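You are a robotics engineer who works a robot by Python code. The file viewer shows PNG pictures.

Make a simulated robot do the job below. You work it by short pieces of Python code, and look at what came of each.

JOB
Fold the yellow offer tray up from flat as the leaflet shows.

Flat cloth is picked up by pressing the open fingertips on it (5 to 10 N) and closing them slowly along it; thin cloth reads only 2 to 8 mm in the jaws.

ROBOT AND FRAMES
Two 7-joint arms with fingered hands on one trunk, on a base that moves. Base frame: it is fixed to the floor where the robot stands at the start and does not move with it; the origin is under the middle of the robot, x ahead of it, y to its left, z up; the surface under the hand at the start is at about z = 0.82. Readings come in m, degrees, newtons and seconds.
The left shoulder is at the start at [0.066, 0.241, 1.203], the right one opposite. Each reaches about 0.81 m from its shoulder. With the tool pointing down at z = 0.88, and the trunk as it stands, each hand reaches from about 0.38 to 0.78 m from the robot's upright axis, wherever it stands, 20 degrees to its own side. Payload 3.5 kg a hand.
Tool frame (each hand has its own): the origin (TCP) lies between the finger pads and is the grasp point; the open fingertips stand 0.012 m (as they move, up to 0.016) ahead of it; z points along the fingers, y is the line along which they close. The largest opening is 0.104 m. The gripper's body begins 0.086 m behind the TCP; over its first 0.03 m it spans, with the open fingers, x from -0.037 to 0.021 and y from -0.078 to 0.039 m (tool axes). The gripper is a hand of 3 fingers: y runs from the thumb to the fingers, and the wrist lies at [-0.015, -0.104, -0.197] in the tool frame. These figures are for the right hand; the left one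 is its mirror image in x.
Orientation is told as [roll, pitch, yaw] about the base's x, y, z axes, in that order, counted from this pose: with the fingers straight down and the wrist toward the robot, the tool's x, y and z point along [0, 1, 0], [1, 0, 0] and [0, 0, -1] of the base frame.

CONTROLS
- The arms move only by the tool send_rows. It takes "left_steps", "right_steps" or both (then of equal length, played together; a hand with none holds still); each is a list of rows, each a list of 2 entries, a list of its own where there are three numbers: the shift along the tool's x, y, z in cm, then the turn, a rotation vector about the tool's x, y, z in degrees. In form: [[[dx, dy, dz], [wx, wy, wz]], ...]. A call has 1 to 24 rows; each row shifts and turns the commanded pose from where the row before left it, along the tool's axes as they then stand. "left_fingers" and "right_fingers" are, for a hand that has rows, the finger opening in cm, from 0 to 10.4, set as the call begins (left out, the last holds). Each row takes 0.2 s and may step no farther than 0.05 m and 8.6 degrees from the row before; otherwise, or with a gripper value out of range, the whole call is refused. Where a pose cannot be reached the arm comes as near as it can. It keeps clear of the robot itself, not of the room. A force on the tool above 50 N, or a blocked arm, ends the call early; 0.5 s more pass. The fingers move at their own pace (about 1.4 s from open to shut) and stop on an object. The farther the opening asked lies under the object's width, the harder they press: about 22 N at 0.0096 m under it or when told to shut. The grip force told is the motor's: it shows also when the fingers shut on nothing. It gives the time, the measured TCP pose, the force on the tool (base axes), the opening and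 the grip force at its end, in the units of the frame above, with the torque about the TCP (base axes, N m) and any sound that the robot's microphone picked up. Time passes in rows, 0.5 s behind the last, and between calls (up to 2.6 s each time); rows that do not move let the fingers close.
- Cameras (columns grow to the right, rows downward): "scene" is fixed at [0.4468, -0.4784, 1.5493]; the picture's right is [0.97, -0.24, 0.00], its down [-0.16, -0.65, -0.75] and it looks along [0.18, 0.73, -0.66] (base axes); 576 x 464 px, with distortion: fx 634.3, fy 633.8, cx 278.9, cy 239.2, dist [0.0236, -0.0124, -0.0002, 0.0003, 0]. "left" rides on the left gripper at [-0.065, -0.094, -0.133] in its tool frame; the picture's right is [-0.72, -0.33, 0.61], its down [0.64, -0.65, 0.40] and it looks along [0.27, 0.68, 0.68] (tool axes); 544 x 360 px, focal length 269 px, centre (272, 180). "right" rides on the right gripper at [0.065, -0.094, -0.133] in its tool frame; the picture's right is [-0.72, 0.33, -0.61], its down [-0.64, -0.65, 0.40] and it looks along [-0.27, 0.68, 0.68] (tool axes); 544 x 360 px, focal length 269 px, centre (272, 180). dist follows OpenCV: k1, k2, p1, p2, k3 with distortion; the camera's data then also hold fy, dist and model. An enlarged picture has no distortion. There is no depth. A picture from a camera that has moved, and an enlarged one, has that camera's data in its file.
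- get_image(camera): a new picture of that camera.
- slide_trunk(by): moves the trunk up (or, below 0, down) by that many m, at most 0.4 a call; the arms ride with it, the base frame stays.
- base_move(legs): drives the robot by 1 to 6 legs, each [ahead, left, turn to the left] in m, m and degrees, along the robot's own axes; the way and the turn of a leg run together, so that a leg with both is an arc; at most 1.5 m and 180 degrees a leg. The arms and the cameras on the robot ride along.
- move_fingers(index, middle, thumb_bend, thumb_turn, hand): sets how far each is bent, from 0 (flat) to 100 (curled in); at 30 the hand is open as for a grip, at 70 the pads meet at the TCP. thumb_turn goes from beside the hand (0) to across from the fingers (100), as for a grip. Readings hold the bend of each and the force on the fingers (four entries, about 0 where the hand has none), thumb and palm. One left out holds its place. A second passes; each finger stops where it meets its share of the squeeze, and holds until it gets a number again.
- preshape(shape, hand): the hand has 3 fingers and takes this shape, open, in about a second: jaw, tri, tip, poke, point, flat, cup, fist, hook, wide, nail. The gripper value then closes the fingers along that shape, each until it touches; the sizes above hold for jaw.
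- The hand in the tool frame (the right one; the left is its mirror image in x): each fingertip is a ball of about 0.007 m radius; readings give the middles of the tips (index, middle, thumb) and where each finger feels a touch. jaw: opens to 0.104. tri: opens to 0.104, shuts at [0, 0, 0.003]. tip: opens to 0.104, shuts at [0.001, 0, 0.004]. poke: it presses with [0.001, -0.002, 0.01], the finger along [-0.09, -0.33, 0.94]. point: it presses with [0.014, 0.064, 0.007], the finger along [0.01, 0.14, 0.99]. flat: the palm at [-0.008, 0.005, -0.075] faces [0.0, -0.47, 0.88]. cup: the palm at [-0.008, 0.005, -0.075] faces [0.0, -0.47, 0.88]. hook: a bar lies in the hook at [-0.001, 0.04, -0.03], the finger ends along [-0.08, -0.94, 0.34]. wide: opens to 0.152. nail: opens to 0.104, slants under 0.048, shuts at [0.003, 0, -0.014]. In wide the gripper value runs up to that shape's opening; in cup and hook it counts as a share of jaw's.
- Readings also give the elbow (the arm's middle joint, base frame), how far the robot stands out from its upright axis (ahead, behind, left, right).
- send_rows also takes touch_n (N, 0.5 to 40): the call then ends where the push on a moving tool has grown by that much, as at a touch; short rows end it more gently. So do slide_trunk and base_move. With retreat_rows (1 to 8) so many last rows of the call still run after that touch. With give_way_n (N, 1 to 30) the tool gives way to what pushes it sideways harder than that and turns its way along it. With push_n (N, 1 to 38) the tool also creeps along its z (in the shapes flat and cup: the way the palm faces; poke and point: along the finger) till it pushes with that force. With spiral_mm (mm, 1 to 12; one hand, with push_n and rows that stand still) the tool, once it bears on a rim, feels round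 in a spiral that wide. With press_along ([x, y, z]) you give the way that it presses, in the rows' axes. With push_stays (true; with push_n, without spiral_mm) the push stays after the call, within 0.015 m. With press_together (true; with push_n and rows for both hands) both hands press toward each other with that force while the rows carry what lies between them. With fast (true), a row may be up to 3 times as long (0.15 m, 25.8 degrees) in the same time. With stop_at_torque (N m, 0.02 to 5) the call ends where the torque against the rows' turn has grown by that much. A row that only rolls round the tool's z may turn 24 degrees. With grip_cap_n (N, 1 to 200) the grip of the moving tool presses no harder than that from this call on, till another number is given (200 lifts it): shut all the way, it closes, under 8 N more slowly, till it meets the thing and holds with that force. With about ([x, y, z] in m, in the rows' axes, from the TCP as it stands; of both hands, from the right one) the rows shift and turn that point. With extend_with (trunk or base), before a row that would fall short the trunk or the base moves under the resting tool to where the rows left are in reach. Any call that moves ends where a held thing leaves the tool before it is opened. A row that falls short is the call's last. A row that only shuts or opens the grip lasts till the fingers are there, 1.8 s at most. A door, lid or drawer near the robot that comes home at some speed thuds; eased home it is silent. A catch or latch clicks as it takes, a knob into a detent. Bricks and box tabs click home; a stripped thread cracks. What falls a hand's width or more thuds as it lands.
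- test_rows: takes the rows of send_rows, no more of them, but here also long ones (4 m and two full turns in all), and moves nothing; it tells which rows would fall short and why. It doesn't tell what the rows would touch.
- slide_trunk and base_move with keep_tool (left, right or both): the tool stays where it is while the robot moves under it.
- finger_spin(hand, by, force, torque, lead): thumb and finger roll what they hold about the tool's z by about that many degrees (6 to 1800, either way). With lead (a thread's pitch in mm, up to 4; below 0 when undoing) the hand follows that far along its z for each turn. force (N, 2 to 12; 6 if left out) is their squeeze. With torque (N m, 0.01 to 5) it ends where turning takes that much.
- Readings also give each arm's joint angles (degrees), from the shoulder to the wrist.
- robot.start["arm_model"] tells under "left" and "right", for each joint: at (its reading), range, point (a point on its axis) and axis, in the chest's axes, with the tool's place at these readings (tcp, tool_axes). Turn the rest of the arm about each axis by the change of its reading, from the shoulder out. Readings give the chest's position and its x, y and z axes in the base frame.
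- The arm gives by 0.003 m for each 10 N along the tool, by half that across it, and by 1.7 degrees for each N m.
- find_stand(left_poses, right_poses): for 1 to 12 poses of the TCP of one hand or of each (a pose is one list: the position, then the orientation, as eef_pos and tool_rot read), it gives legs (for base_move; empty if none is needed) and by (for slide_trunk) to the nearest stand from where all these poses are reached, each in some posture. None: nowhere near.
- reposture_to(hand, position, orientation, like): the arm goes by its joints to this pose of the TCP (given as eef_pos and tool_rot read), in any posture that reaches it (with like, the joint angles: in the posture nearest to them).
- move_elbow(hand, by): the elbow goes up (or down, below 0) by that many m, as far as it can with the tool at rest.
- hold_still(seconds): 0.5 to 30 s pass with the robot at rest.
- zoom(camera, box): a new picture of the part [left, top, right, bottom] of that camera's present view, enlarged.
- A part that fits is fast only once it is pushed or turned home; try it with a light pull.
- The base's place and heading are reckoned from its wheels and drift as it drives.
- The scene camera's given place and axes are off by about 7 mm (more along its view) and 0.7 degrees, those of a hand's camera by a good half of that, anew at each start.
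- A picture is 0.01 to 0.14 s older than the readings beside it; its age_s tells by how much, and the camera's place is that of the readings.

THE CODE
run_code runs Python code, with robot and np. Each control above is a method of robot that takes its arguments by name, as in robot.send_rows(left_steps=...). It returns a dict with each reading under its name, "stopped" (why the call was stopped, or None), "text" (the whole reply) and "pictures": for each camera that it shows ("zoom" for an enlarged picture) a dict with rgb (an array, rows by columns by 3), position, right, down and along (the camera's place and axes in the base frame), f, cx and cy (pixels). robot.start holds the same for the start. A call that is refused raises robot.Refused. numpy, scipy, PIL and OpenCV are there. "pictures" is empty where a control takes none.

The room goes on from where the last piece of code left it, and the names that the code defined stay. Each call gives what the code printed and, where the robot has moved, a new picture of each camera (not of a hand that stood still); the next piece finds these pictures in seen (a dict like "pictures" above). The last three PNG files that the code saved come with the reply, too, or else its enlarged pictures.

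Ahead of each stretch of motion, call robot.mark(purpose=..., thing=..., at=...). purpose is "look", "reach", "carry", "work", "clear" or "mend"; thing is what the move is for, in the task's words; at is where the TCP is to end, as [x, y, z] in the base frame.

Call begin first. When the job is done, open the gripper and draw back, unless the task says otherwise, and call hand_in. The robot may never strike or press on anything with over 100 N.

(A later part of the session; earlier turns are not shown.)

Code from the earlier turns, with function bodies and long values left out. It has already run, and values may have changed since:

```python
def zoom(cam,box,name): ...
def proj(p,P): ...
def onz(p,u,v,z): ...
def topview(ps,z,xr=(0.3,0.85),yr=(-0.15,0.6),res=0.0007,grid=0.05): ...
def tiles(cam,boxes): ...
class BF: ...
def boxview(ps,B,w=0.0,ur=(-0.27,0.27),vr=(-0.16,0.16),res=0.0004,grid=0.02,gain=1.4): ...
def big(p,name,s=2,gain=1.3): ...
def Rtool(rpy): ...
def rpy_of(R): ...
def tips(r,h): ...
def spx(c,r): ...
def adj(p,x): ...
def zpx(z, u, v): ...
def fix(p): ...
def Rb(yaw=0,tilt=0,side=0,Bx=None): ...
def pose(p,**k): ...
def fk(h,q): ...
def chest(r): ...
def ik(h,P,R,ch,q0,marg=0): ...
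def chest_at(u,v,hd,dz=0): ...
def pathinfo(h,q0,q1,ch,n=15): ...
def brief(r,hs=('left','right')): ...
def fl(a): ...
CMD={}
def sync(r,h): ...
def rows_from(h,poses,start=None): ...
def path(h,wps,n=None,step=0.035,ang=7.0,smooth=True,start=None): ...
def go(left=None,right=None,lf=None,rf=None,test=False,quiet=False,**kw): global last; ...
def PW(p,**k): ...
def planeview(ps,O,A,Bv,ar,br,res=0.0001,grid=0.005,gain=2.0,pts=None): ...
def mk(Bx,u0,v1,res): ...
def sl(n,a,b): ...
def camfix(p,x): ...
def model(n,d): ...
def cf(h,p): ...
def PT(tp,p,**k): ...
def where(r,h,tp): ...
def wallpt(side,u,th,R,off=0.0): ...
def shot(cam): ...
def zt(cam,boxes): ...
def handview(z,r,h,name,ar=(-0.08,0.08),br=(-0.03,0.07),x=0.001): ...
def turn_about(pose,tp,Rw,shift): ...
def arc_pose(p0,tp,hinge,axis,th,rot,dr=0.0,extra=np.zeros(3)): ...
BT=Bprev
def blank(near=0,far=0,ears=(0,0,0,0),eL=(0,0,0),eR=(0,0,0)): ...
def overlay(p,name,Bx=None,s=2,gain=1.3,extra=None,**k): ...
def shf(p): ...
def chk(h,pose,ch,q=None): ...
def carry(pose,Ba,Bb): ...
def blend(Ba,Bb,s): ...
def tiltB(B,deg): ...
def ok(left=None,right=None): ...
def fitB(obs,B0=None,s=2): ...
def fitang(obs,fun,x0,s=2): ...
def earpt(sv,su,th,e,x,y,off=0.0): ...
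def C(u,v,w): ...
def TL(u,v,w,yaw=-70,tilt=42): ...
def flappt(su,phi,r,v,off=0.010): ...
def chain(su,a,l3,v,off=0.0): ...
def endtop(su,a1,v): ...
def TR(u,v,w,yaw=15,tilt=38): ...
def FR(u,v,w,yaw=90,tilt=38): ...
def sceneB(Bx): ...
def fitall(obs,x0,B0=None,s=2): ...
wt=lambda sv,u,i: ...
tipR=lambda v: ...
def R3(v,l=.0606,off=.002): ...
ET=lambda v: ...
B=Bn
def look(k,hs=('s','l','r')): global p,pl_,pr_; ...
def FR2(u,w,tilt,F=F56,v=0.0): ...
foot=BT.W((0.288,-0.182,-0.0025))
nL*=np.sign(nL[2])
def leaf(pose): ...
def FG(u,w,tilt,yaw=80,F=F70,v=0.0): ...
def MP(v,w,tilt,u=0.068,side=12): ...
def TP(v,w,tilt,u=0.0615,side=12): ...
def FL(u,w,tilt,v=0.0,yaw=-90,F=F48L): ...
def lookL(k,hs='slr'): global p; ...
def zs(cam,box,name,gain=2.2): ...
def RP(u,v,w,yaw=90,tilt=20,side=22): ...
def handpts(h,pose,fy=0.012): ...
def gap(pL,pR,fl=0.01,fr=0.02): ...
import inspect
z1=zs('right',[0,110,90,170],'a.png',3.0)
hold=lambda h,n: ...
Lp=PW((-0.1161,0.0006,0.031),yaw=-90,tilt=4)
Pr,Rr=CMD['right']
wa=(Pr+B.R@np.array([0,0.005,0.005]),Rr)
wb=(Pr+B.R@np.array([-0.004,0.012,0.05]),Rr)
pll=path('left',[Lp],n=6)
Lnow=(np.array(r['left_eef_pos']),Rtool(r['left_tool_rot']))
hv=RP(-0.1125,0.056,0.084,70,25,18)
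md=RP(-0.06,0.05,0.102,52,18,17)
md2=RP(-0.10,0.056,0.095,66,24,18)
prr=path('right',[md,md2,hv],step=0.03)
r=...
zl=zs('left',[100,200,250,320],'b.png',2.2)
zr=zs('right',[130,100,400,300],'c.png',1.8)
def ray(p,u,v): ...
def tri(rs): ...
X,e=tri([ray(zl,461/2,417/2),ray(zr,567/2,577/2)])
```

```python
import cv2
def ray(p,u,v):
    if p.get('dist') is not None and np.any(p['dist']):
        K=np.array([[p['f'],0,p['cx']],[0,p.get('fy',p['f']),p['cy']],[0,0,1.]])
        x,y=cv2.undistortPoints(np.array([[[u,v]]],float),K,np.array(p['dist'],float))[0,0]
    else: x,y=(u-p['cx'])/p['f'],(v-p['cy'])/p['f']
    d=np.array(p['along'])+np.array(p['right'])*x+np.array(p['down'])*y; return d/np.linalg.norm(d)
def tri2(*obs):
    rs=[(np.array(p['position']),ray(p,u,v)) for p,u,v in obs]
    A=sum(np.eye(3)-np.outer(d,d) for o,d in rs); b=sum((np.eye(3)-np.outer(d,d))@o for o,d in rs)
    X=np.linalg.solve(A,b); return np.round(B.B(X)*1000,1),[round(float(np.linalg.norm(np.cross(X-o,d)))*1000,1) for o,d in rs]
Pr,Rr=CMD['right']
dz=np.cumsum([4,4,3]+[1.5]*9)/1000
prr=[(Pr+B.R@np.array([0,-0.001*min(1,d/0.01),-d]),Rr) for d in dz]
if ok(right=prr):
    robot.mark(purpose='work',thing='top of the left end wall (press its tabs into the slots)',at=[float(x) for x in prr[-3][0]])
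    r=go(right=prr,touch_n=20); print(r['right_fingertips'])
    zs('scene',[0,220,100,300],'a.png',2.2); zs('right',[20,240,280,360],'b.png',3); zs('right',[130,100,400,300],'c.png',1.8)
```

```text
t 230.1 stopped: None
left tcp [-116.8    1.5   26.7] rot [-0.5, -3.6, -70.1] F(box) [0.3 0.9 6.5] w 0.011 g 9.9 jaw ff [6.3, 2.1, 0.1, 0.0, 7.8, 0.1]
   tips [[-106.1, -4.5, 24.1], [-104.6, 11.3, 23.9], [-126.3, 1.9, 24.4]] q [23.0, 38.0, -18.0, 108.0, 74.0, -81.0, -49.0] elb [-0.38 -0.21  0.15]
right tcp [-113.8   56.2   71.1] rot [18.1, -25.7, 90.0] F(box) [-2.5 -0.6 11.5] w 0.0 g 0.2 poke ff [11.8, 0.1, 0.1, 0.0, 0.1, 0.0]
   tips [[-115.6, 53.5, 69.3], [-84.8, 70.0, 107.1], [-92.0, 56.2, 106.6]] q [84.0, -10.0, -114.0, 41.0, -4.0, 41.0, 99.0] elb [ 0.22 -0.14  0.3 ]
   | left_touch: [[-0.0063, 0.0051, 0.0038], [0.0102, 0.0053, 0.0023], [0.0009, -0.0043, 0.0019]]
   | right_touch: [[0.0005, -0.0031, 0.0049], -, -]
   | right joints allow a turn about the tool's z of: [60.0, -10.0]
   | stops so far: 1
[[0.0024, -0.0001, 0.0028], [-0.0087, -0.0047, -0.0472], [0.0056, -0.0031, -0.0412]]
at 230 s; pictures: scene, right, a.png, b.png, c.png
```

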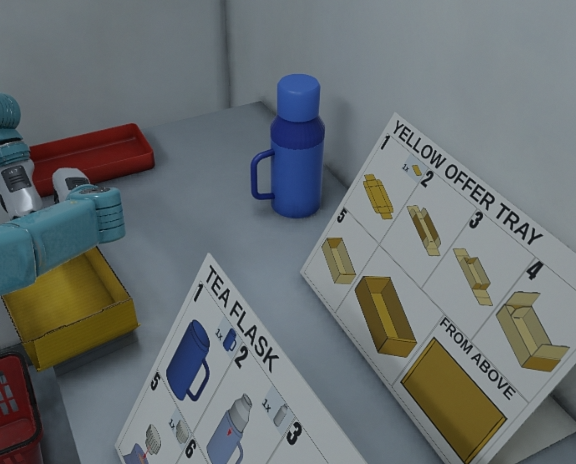

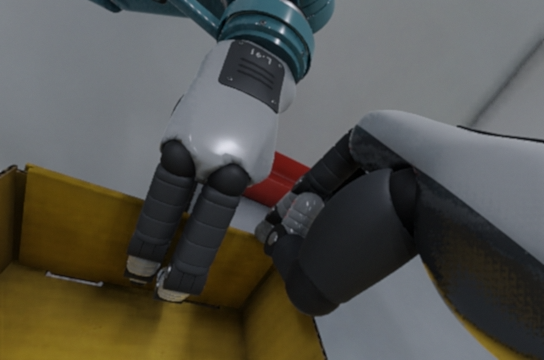

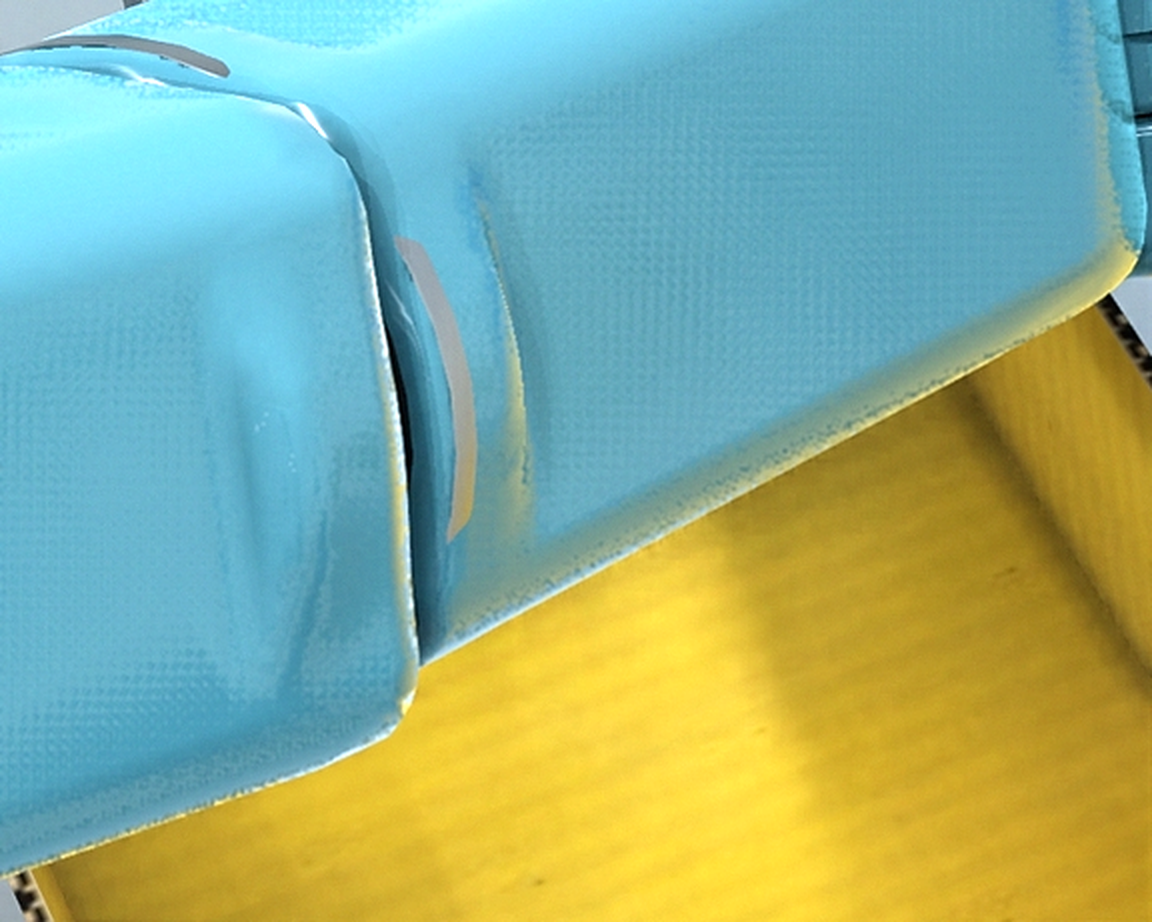

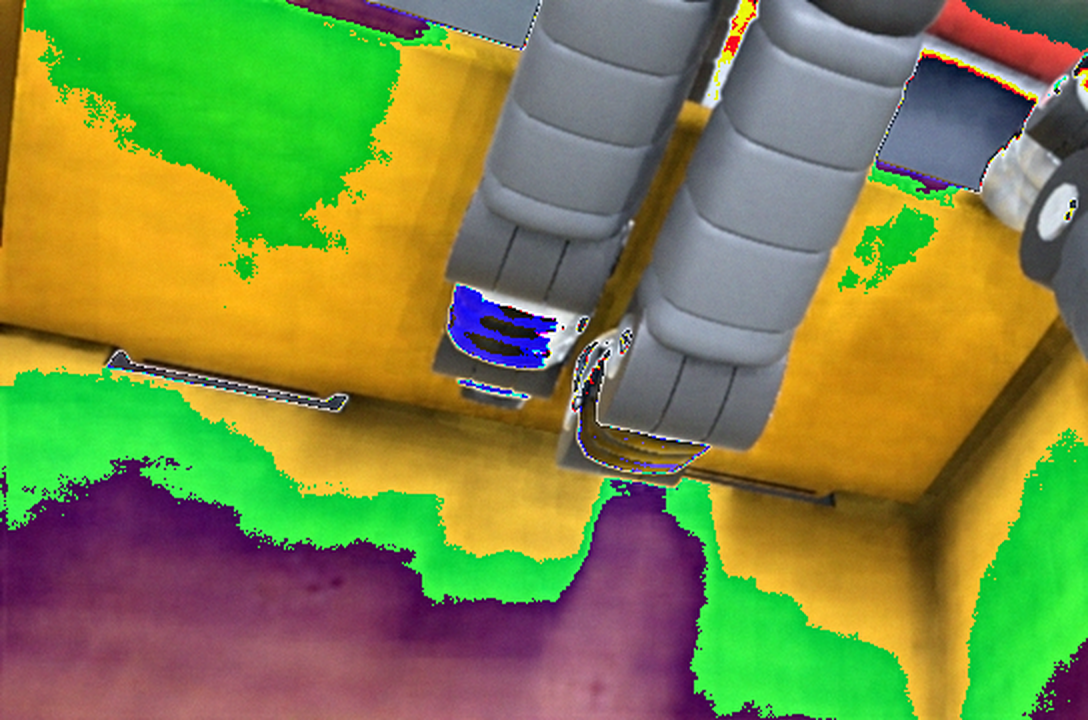

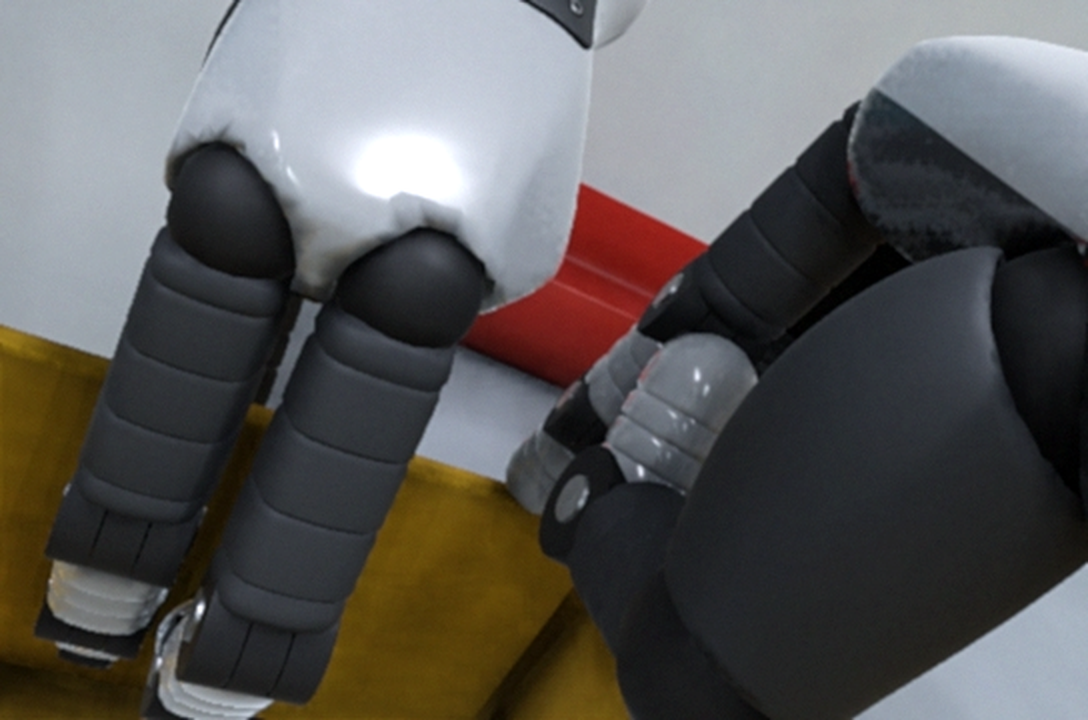

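```python
Rm=Rtool(r['right_tool_rot']); print(np.round(B.B(np.array(r['right_eef_pos'])+Rm@np.array([0.0005,-0.0031,0.0049]))*1000,1))
za=zs('right',[35,250,125,310],'a.png',3.0); zb=zs('right',[170,275,260,335],'b.png',3.5); zc=zs('left',[290,100,400,200],'c.png',2.2)
```

```text
[-113.7   54.    65.7]
at 230 s; pictures: a.png, b.png, c.png
```

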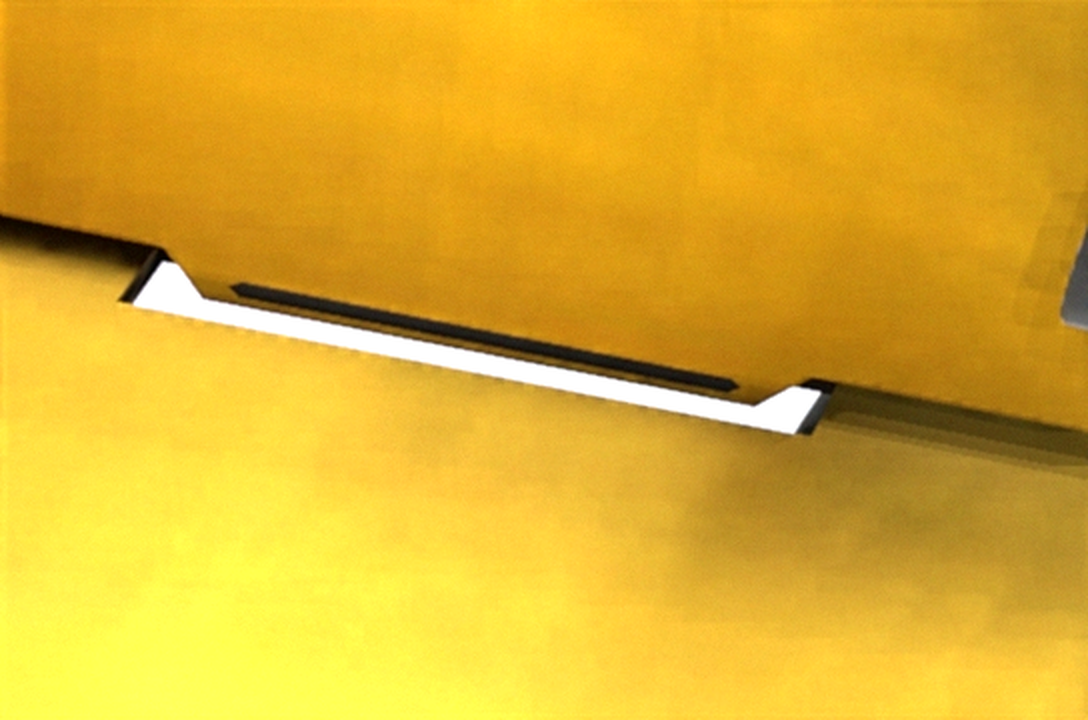

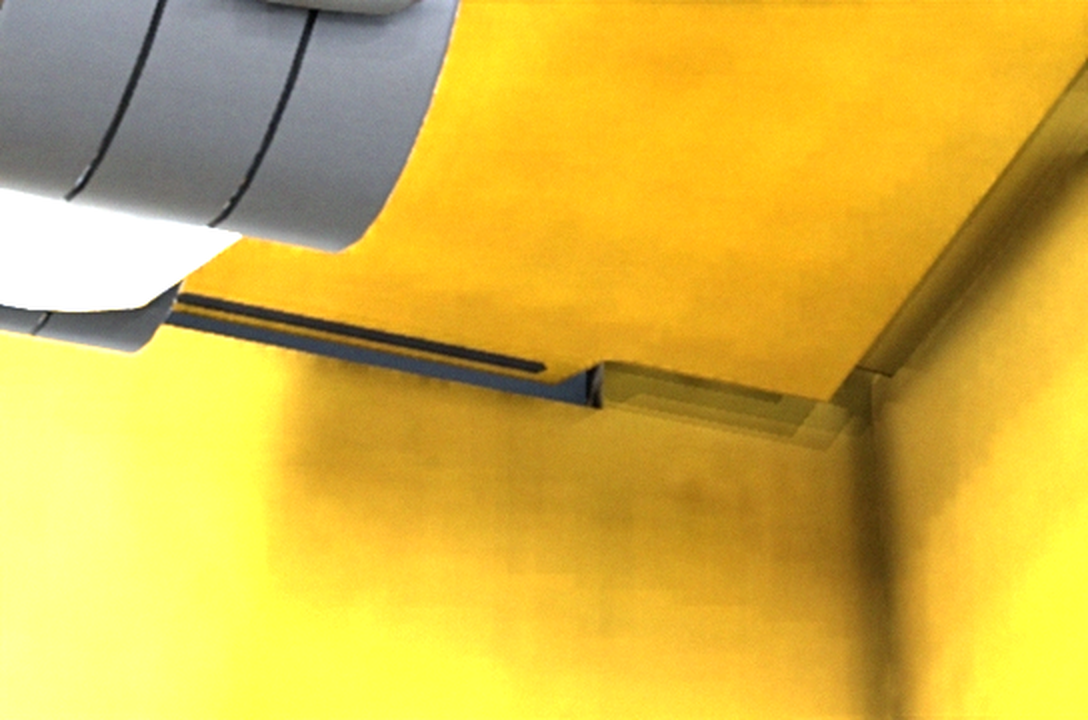

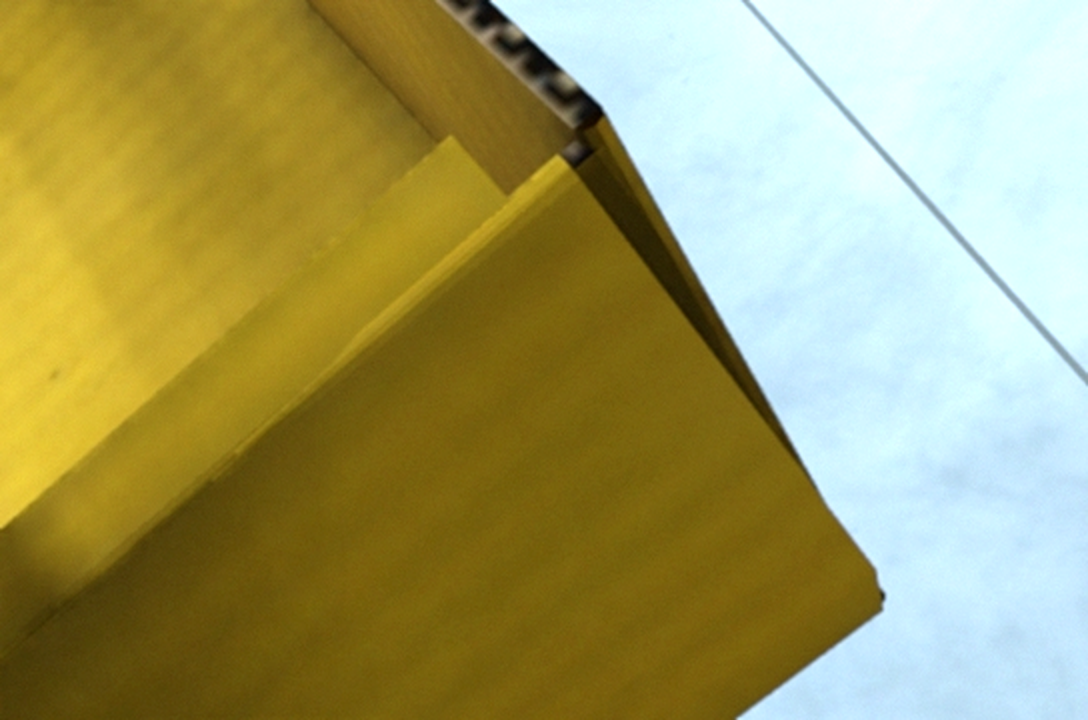

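```python
def brief(r,hs=('left','right')):
    print('t',r['t'],'stopped:',r['stopped'])
    for h in hs:
        R=B.R.T@Rtool(r[h+'_tool_rot'])
        print(h,'tcp',np.round(B.B(r[h+'_eef_pos'])*1000,1),'rot',r[h+'_tool_rot'],'F(box)',np.round(np.array(r[h+'_contact_force'])@B.R,1),'w',r[h+'_gripper_width'],'g',r[h+'_grasp_force'],r[h+'_shape'],'ff',r[h+'_finger forces'])
        print('   tips',np.round(B.B(tips(r,h))*1000,1).tolist(),'q',np.round(r[h+'_joint angles']).tolist(),'elb',np.round(B.B(r[h+'_elbow']),2))
    known=('t:','left_','right_','trunk travel','robot x','stands out','chest ','left joints','right joints')
    for l in r['text'].split('\n'):
        if not l.startswith(known) or any(k in l for k in('touch','mean','sound','click','heard')): print('   |',l)
print([k for k in r.keys()])
Pr,Rr=CMD['right']
prr=[(Pr+B.R@np.array([0.0001*i,0,-0.001*i]),Rr) for i in range(1,10)]
if ok(right=prr):
    r=go(right=prr,touch_n=17); print(r['right_fingertips'])
    za=zs('right',[35,250,125,310],'a.png',3.0); zb=zs('right',[170,275,260,335],'b.png',3.5); zc=zs('left',[290,100,400,200],'c.png',2.2)
```

```text
['stopped', 'text', 't', 'left_eef_pos', 'left_tool_rot', 'left_contact_force', 'left_wrist_torque', 'left_gripper_width', 'left_grasp_force', 'left_shape', 'left_bend', 'left_finger forces', 'left_fingertips', 'left_touch', 'left_joint angles', 'left_elbow', 'right_eef_pos', 'right_tool_rot', 'right_contact_force', 'right_wrist_torque', 'right_gripper_width', 'right_grasp_force', 'right_shape', 'right_bend', 'right_finger forces', 'right_fingertips', 'right_touch', 'right_joint angles', 'right_elbow', "right joints allow a turn about the tool's z of", 'trunk travel left (down, up)', 'robot x, y, heading', 'stands out', 'chest position', 'chest axes', 'stops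 so far', 'pictures']
t 232.4 stopped: None
left tcp [-116.7    1.4   26.6] rot [-0.3, -3.5, -70.1] F(box) [-0.4  3.2  5. ] w 0.0109 g 10.8 jaw ff [5.3, 2.2, 0.1, 0.0, 7.4, 0.0]
   tips [[-106.1, -4.6, 24.0], [-104.5, 11.2, 23.8], [-126.2, 1.8, 24.3]] q [23.0, 38.0, -18.0, 107.0, 74.0, -81.0, -50.0] elb [-0.38 -0.21  0.15]
right tcp [-114.4   57.7   67.5] rot [18.4, -26.2, 90.0] F(box) [ 1.2 -2.9 26. ] w 0.0 g 0.1 poke ff [24.7, 0.1, 0.0, 0.1, 0.1, 0.0]
   tips [[-118.6, 55.9, 64.7], [-85.1, 71.6, 103.1], [-92.3, 57.8, 102.8]] q [78.0, -10.0, -100.0, 39.0, -23.0, 43.0, 106.0] elb [ 0.22 -0.15  0.28]
   | left_touch: [[-0.0054, 0.0045, 0.0028], [0.0104, 0.0046, 0.0032], [-0.0005, -0.0039, 0.0014]]
   | right_touch: [[0.0008, -0.0001, 0.0058], -, -]
   | stops so far: 1
[[0.0017, 0.0017, 0.0047], [-0.0087, -0.0047, -0.0472], [0.0056, -0.0031, -0.0412]]
at 232 s; pictures: scene, a.png, b.png, c.png
```

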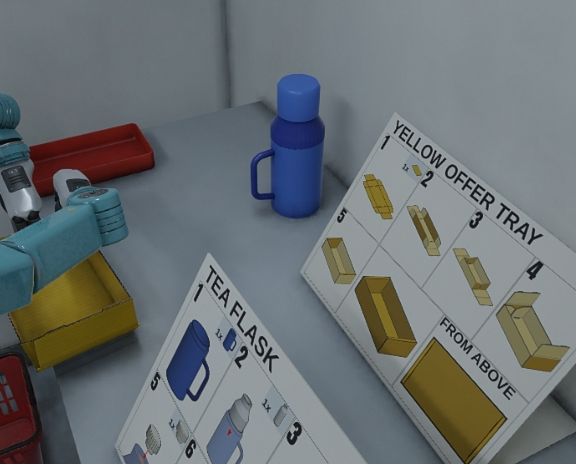

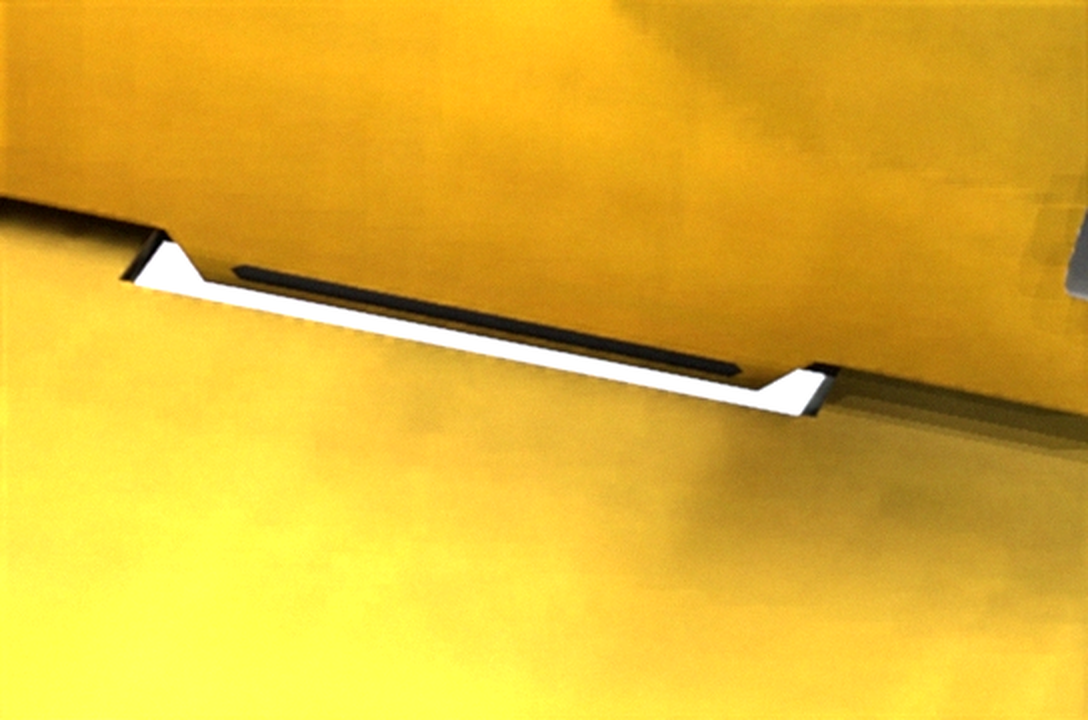

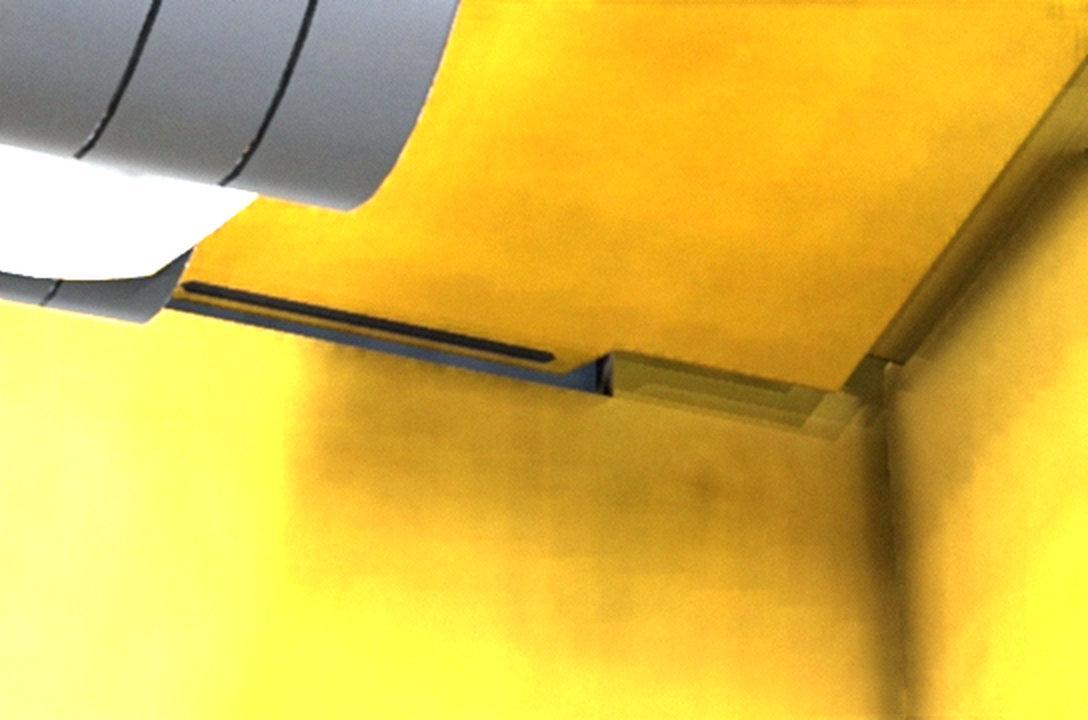

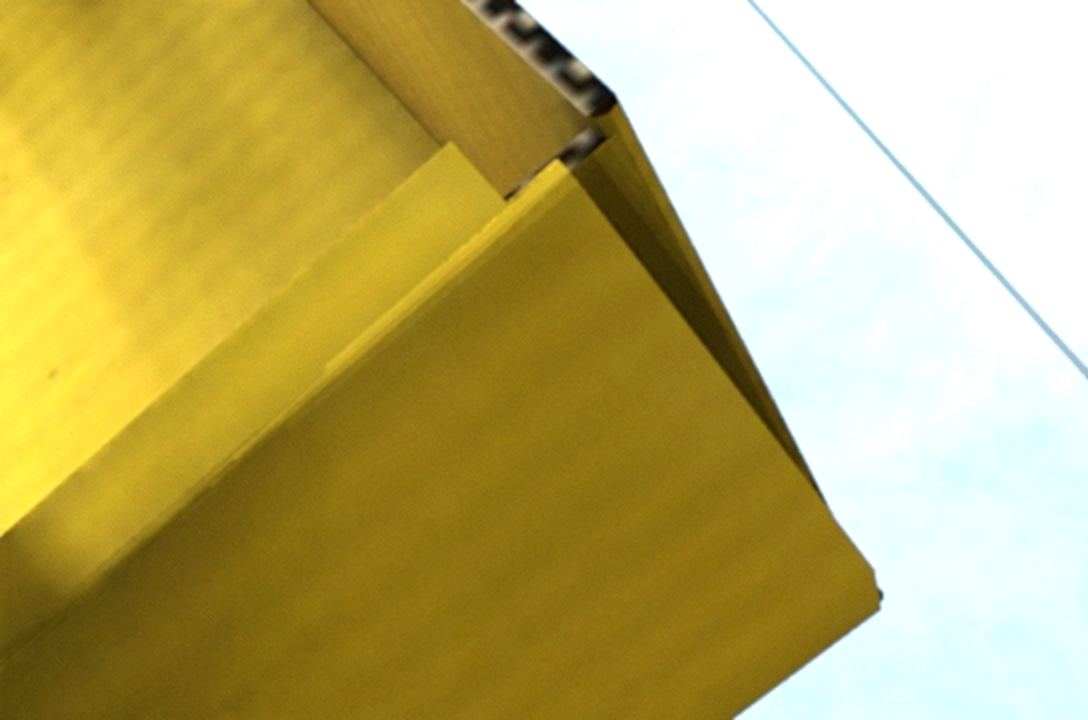

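```python
Rm=Rtool(r['right_tool_rot']); print('touch',np.round(B.B(np.array(r['right_eef_pos'])+Rm@np.array([0.0008,-0.0001,0.0058]))*1000,1))
print('cams',np.round(B.B(z1['position']),3),np.round(B.B(za['position']),3))
s0=tri2((z1,267/2,442/2),(za,815/2,416/2)); print('slot corner',s0)
print('tab root',tri2((z1,217/2,413/2),(za,803/2,365/2)))
print('tab tip',tri2((z1,200/2,457/2),(za,760/2,390/2)))
for nm,p_,pts in(('z1',z1,[(267,442),(217,413),(200,457)]),('za',za,[(815,416),(803,365),(760,390),(122,279),(165,232),(205,281)])):
    print(nm,[np.round(B.B(onz(p_,a/2,b/2,0.8227))*1000,1).tolist() for a,b in pts],np.round(ray(p_,pts[0][0]/2,pts[0][1]/2)@B.R,3))
zs('right',[85,275,115,295],'a.png',3.0); zs('right',[200,296,230,316],'b.png',3.5); zs('right',[200,200,330,340],'c.png',3.0)
```

```text
touch [-117.4   56.1   62.7]
cams [ 0.018 -0.097  0.196] [ 0.016 -0.012  0.155]
slot corner (array([-114.5,  -21.5,   -4.4]), [0.0, 0.0])
tab root (array([-115.2,  -22.8,   -1.4]), [0.2, 0.2])
tab tip (array([-115.5,  -24.4,   -4.2]), [0.1, 0.1])
z1 [[-111.6, -23.2, 0.0], [-114.5, -23.3, 0.0], [-112.8, -25.8, 0.0]] [-0.527  0.3   -0.795]
za [[-111.0, -21.3, 0.0], [-113.8, -22.8, 0.0], [-111.9, -24.1, 0.0], [-111.4, -51.1, 0.0], [-114.4, -50.8, 0.0], [-112.1, -48.1, 0.0]] [-0.631 -0.048 -0.774]
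at 232 s; pictures: a.png, b.png, c.png
```

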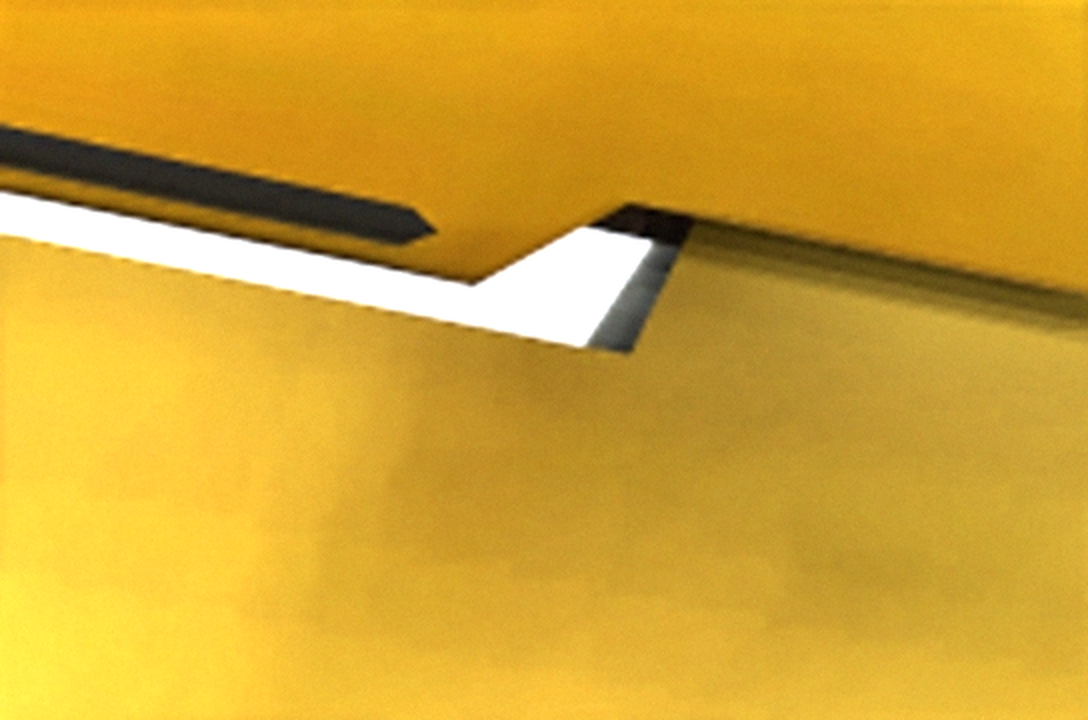

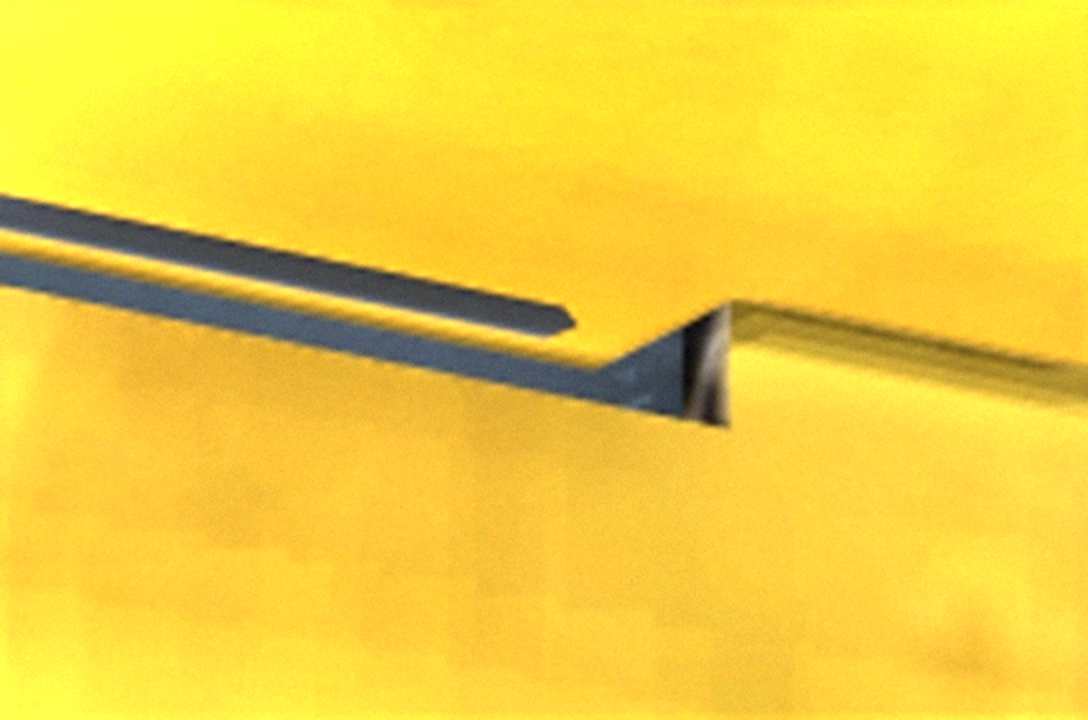

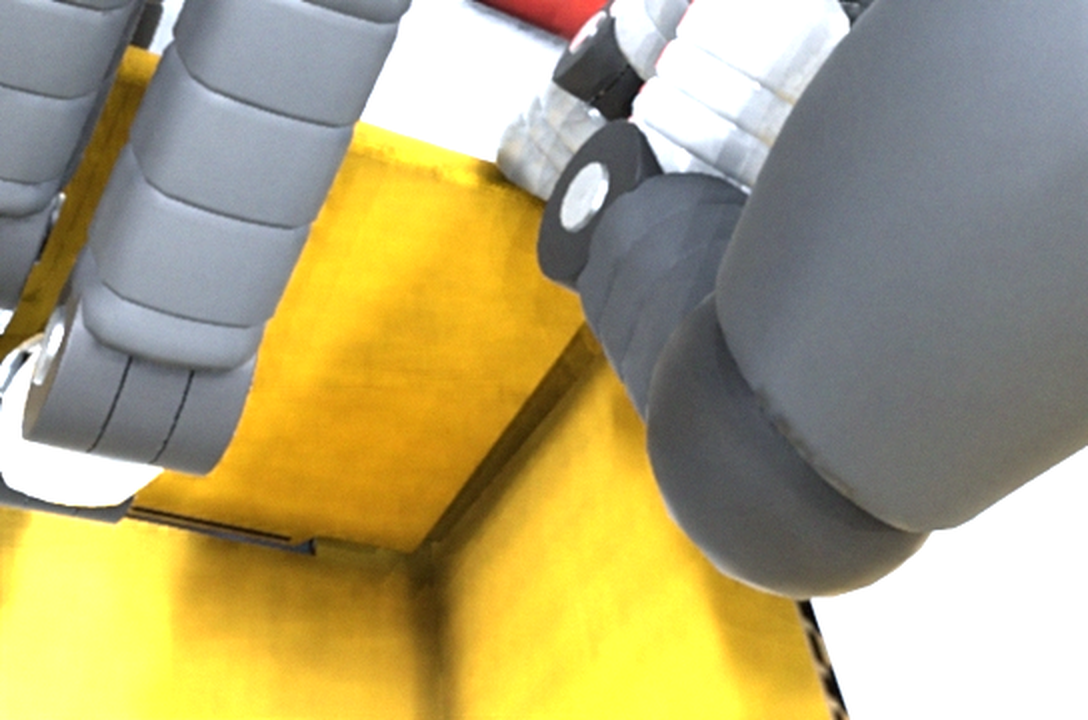

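```python
Pr,Rr=CMD['right']; Pl,Rl=CMD['left']
prr=[(Pr+B.R@np.array([0.0035*s,-0.001*s,0.001*s]),Rr) for s in(0.25,0.5,0.75,1)]
pll=[(Pl+B.R@np.array([0,0,-0.0015*i]),Rl) for i in range(1,10)]
if ok(pll,prr):
    r=go(pll,prr,touch_n=24); print(r['right_fingertips'])
    za=zs('right',[35,250,125,310],'a.png',3.0); zb=zs('right',[170,275,260,335],'b.png',3.5); zc=zs('left',[290,100,400,200],'c.png',2.2)
```

```text
t 234.6 stopped: None
left tcp [-115.4    1.1   15.9] rot [-0.2, -3.7, -70.1] F(box) [0.6 1.  9.8] w 0.0115 g 9.9 jaw ff [5.3, 3.1, 0.0, 0.0, 8.3, 0.0]
   tips [[-106.5, -5.4, 13.6], [-104.8, 10.9, 14.3], [-125.0, -0.1, 13.1]] q [22.0, 37.0, -19.0, 106.0, 73.0, -80.0, -51.0] elb [-0.39 -0.21  0.15]
right tcp [-112.2   57.4   69. ] rot [18.3, -26.2, 89.9] F(box) [-3.4 -0.9 23.1] w 0.0 g 0.1 poke ff [23.8, 0.0, 0.0, 0.0, 0.0, 0.0]
   tips [[-116.3, 55.7, 66.2], [-82.9, 71.2, 104.7], [-90.0, 57.4, 104.3]] q [77.0, -8.0, -98.0, 40.0, -27.0, 43.0, 108.0] elb [ 0.22 -0.15  0.28]
   | left_touch: [[-0.006, 0.0053, 0.0015], [0.0099, 0.005, 0.0007], [-0.0014, -0.0046, 0.0028]]
   | right_touch: [[0.0007, 0.0, 0.0061], -, -]
   | heard: click, click
   | stops so far: 1
[[0.0017, 0.0017, 0.0047], [-0.0087, -0.0047, -0.0472], [0.0056, -0.0031, -0.0412]]
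at 235 s; pictures: scene, left, a.png, b.png, c.png
```

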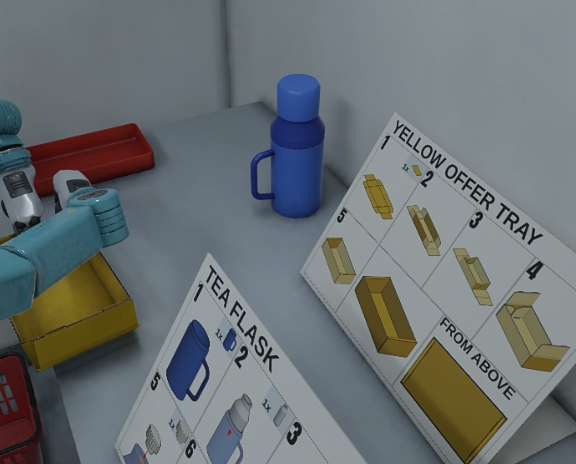

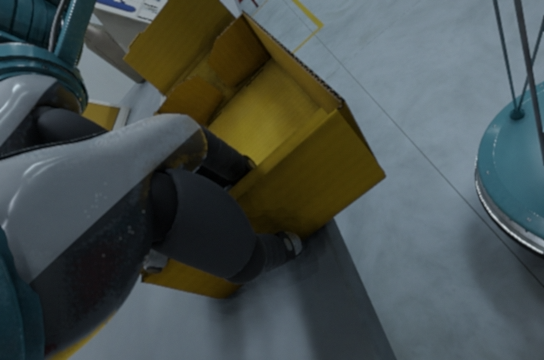

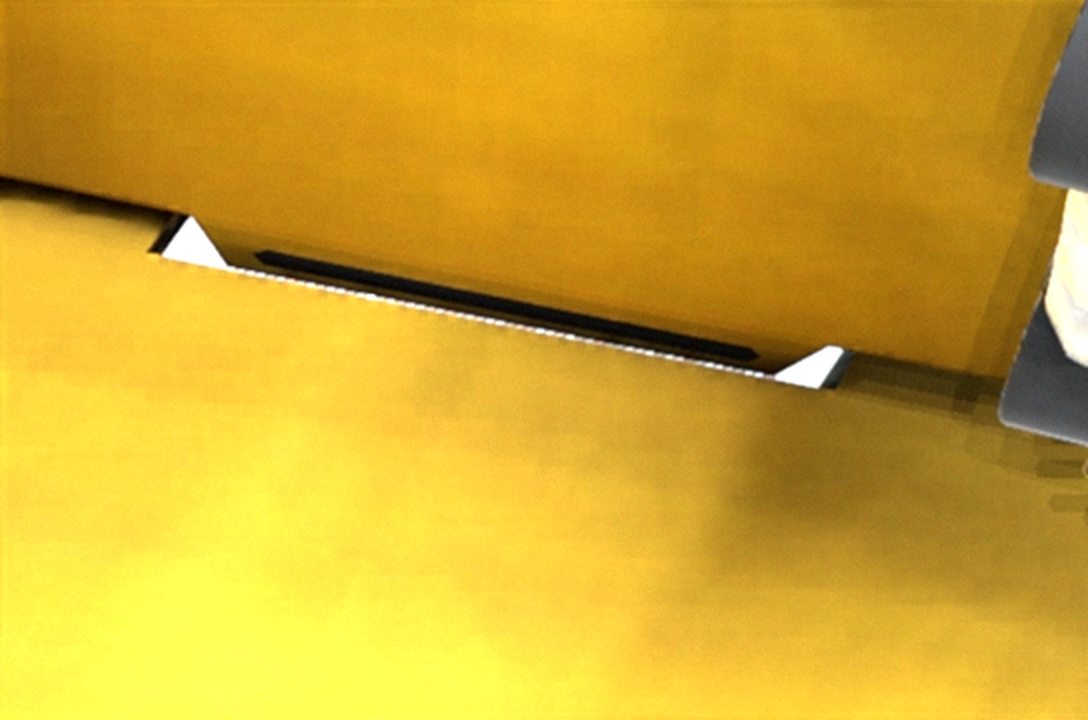

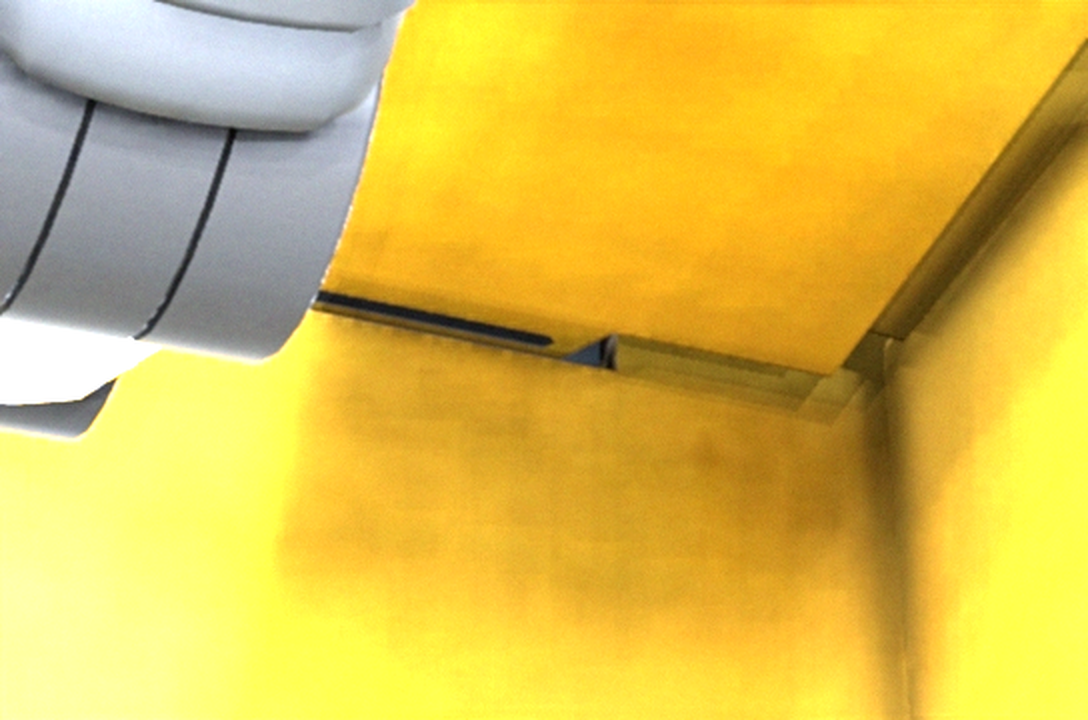

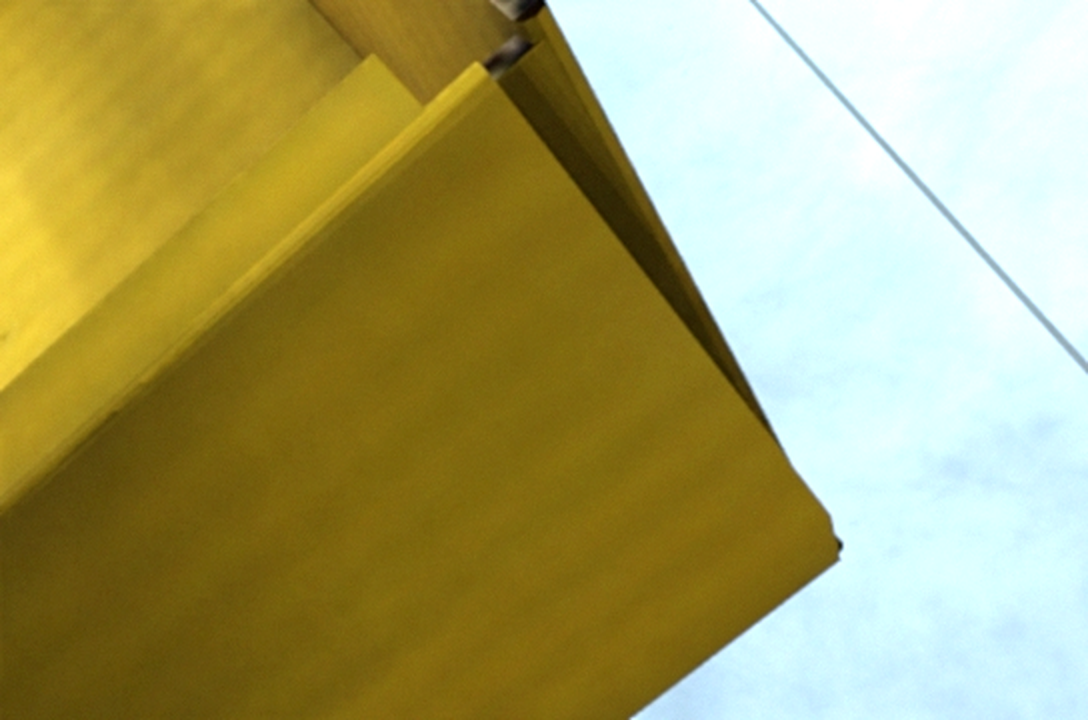

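```python
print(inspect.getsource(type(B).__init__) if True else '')
print([m for m in dir(B) if not m.startswith('_')])
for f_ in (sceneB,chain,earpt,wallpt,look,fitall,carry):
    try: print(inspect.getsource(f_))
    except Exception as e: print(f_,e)
print(B.__dict__,BT.__dict__,foot,nL,np.round(BT.B(foot),3),nL@BT.R)
```

```text
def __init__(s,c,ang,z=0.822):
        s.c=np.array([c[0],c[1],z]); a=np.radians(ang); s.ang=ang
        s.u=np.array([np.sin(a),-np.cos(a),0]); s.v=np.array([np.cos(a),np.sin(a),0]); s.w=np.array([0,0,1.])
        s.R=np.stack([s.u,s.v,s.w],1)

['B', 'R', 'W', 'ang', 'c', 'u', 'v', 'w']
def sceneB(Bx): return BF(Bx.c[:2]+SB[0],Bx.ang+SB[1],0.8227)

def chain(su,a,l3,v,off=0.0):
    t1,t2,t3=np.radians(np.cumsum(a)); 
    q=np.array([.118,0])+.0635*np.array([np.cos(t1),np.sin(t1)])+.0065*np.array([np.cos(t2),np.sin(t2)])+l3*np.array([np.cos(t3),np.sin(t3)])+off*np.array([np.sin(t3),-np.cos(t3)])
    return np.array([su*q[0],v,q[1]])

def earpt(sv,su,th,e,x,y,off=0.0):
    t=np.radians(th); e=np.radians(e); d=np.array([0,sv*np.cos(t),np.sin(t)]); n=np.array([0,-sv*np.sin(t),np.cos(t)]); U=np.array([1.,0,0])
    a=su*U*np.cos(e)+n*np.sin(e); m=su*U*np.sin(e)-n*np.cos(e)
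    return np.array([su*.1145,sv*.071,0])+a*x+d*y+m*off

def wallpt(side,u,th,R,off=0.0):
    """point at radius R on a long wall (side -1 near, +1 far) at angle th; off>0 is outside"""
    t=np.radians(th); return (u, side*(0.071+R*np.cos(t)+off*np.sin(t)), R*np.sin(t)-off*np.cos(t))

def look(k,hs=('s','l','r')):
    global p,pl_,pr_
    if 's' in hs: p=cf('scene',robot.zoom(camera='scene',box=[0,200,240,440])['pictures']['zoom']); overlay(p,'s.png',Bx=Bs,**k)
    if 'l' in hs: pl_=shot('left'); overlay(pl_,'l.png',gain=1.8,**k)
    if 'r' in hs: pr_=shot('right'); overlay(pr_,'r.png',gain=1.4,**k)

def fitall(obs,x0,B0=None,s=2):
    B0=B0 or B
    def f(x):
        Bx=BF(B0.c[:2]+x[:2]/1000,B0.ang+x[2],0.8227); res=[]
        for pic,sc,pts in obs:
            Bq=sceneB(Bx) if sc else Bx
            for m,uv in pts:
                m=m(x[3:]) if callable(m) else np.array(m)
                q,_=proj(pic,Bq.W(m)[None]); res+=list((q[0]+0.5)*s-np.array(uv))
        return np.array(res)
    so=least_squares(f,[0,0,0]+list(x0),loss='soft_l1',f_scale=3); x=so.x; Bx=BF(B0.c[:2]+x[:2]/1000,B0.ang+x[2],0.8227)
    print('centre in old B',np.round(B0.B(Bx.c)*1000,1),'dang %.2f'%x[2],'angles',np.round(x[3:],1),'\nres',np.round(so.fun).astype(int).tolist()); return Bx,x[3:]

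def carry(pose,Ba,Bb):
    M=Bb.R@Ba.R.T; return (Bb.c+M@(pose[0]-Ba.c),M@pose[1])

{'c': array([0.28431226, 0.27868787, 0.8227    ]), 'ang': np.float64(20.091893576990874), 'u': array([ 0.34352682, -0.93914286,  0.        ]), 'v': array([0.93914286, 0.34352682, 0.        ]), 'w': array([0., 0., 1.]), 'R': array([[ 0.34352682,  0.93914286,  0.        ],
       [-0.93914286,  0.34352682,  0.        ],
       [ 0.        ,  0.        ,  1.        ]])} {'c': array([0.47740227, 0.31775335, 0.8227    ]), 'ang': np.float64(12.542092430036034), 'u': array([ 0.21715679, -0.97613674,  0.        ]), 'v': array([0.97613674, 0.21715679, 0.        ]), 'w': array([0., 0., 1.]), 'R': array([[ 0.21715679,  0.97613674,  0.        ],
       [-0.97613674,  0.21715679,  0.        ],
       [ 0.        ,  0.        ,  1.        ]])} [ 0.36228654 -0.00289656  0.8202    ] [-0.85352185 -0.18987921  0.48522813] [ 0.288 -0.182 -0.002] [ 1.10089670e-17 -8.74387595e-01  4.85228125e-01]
at 235 s; pictures: none, as the robot has not moved
```

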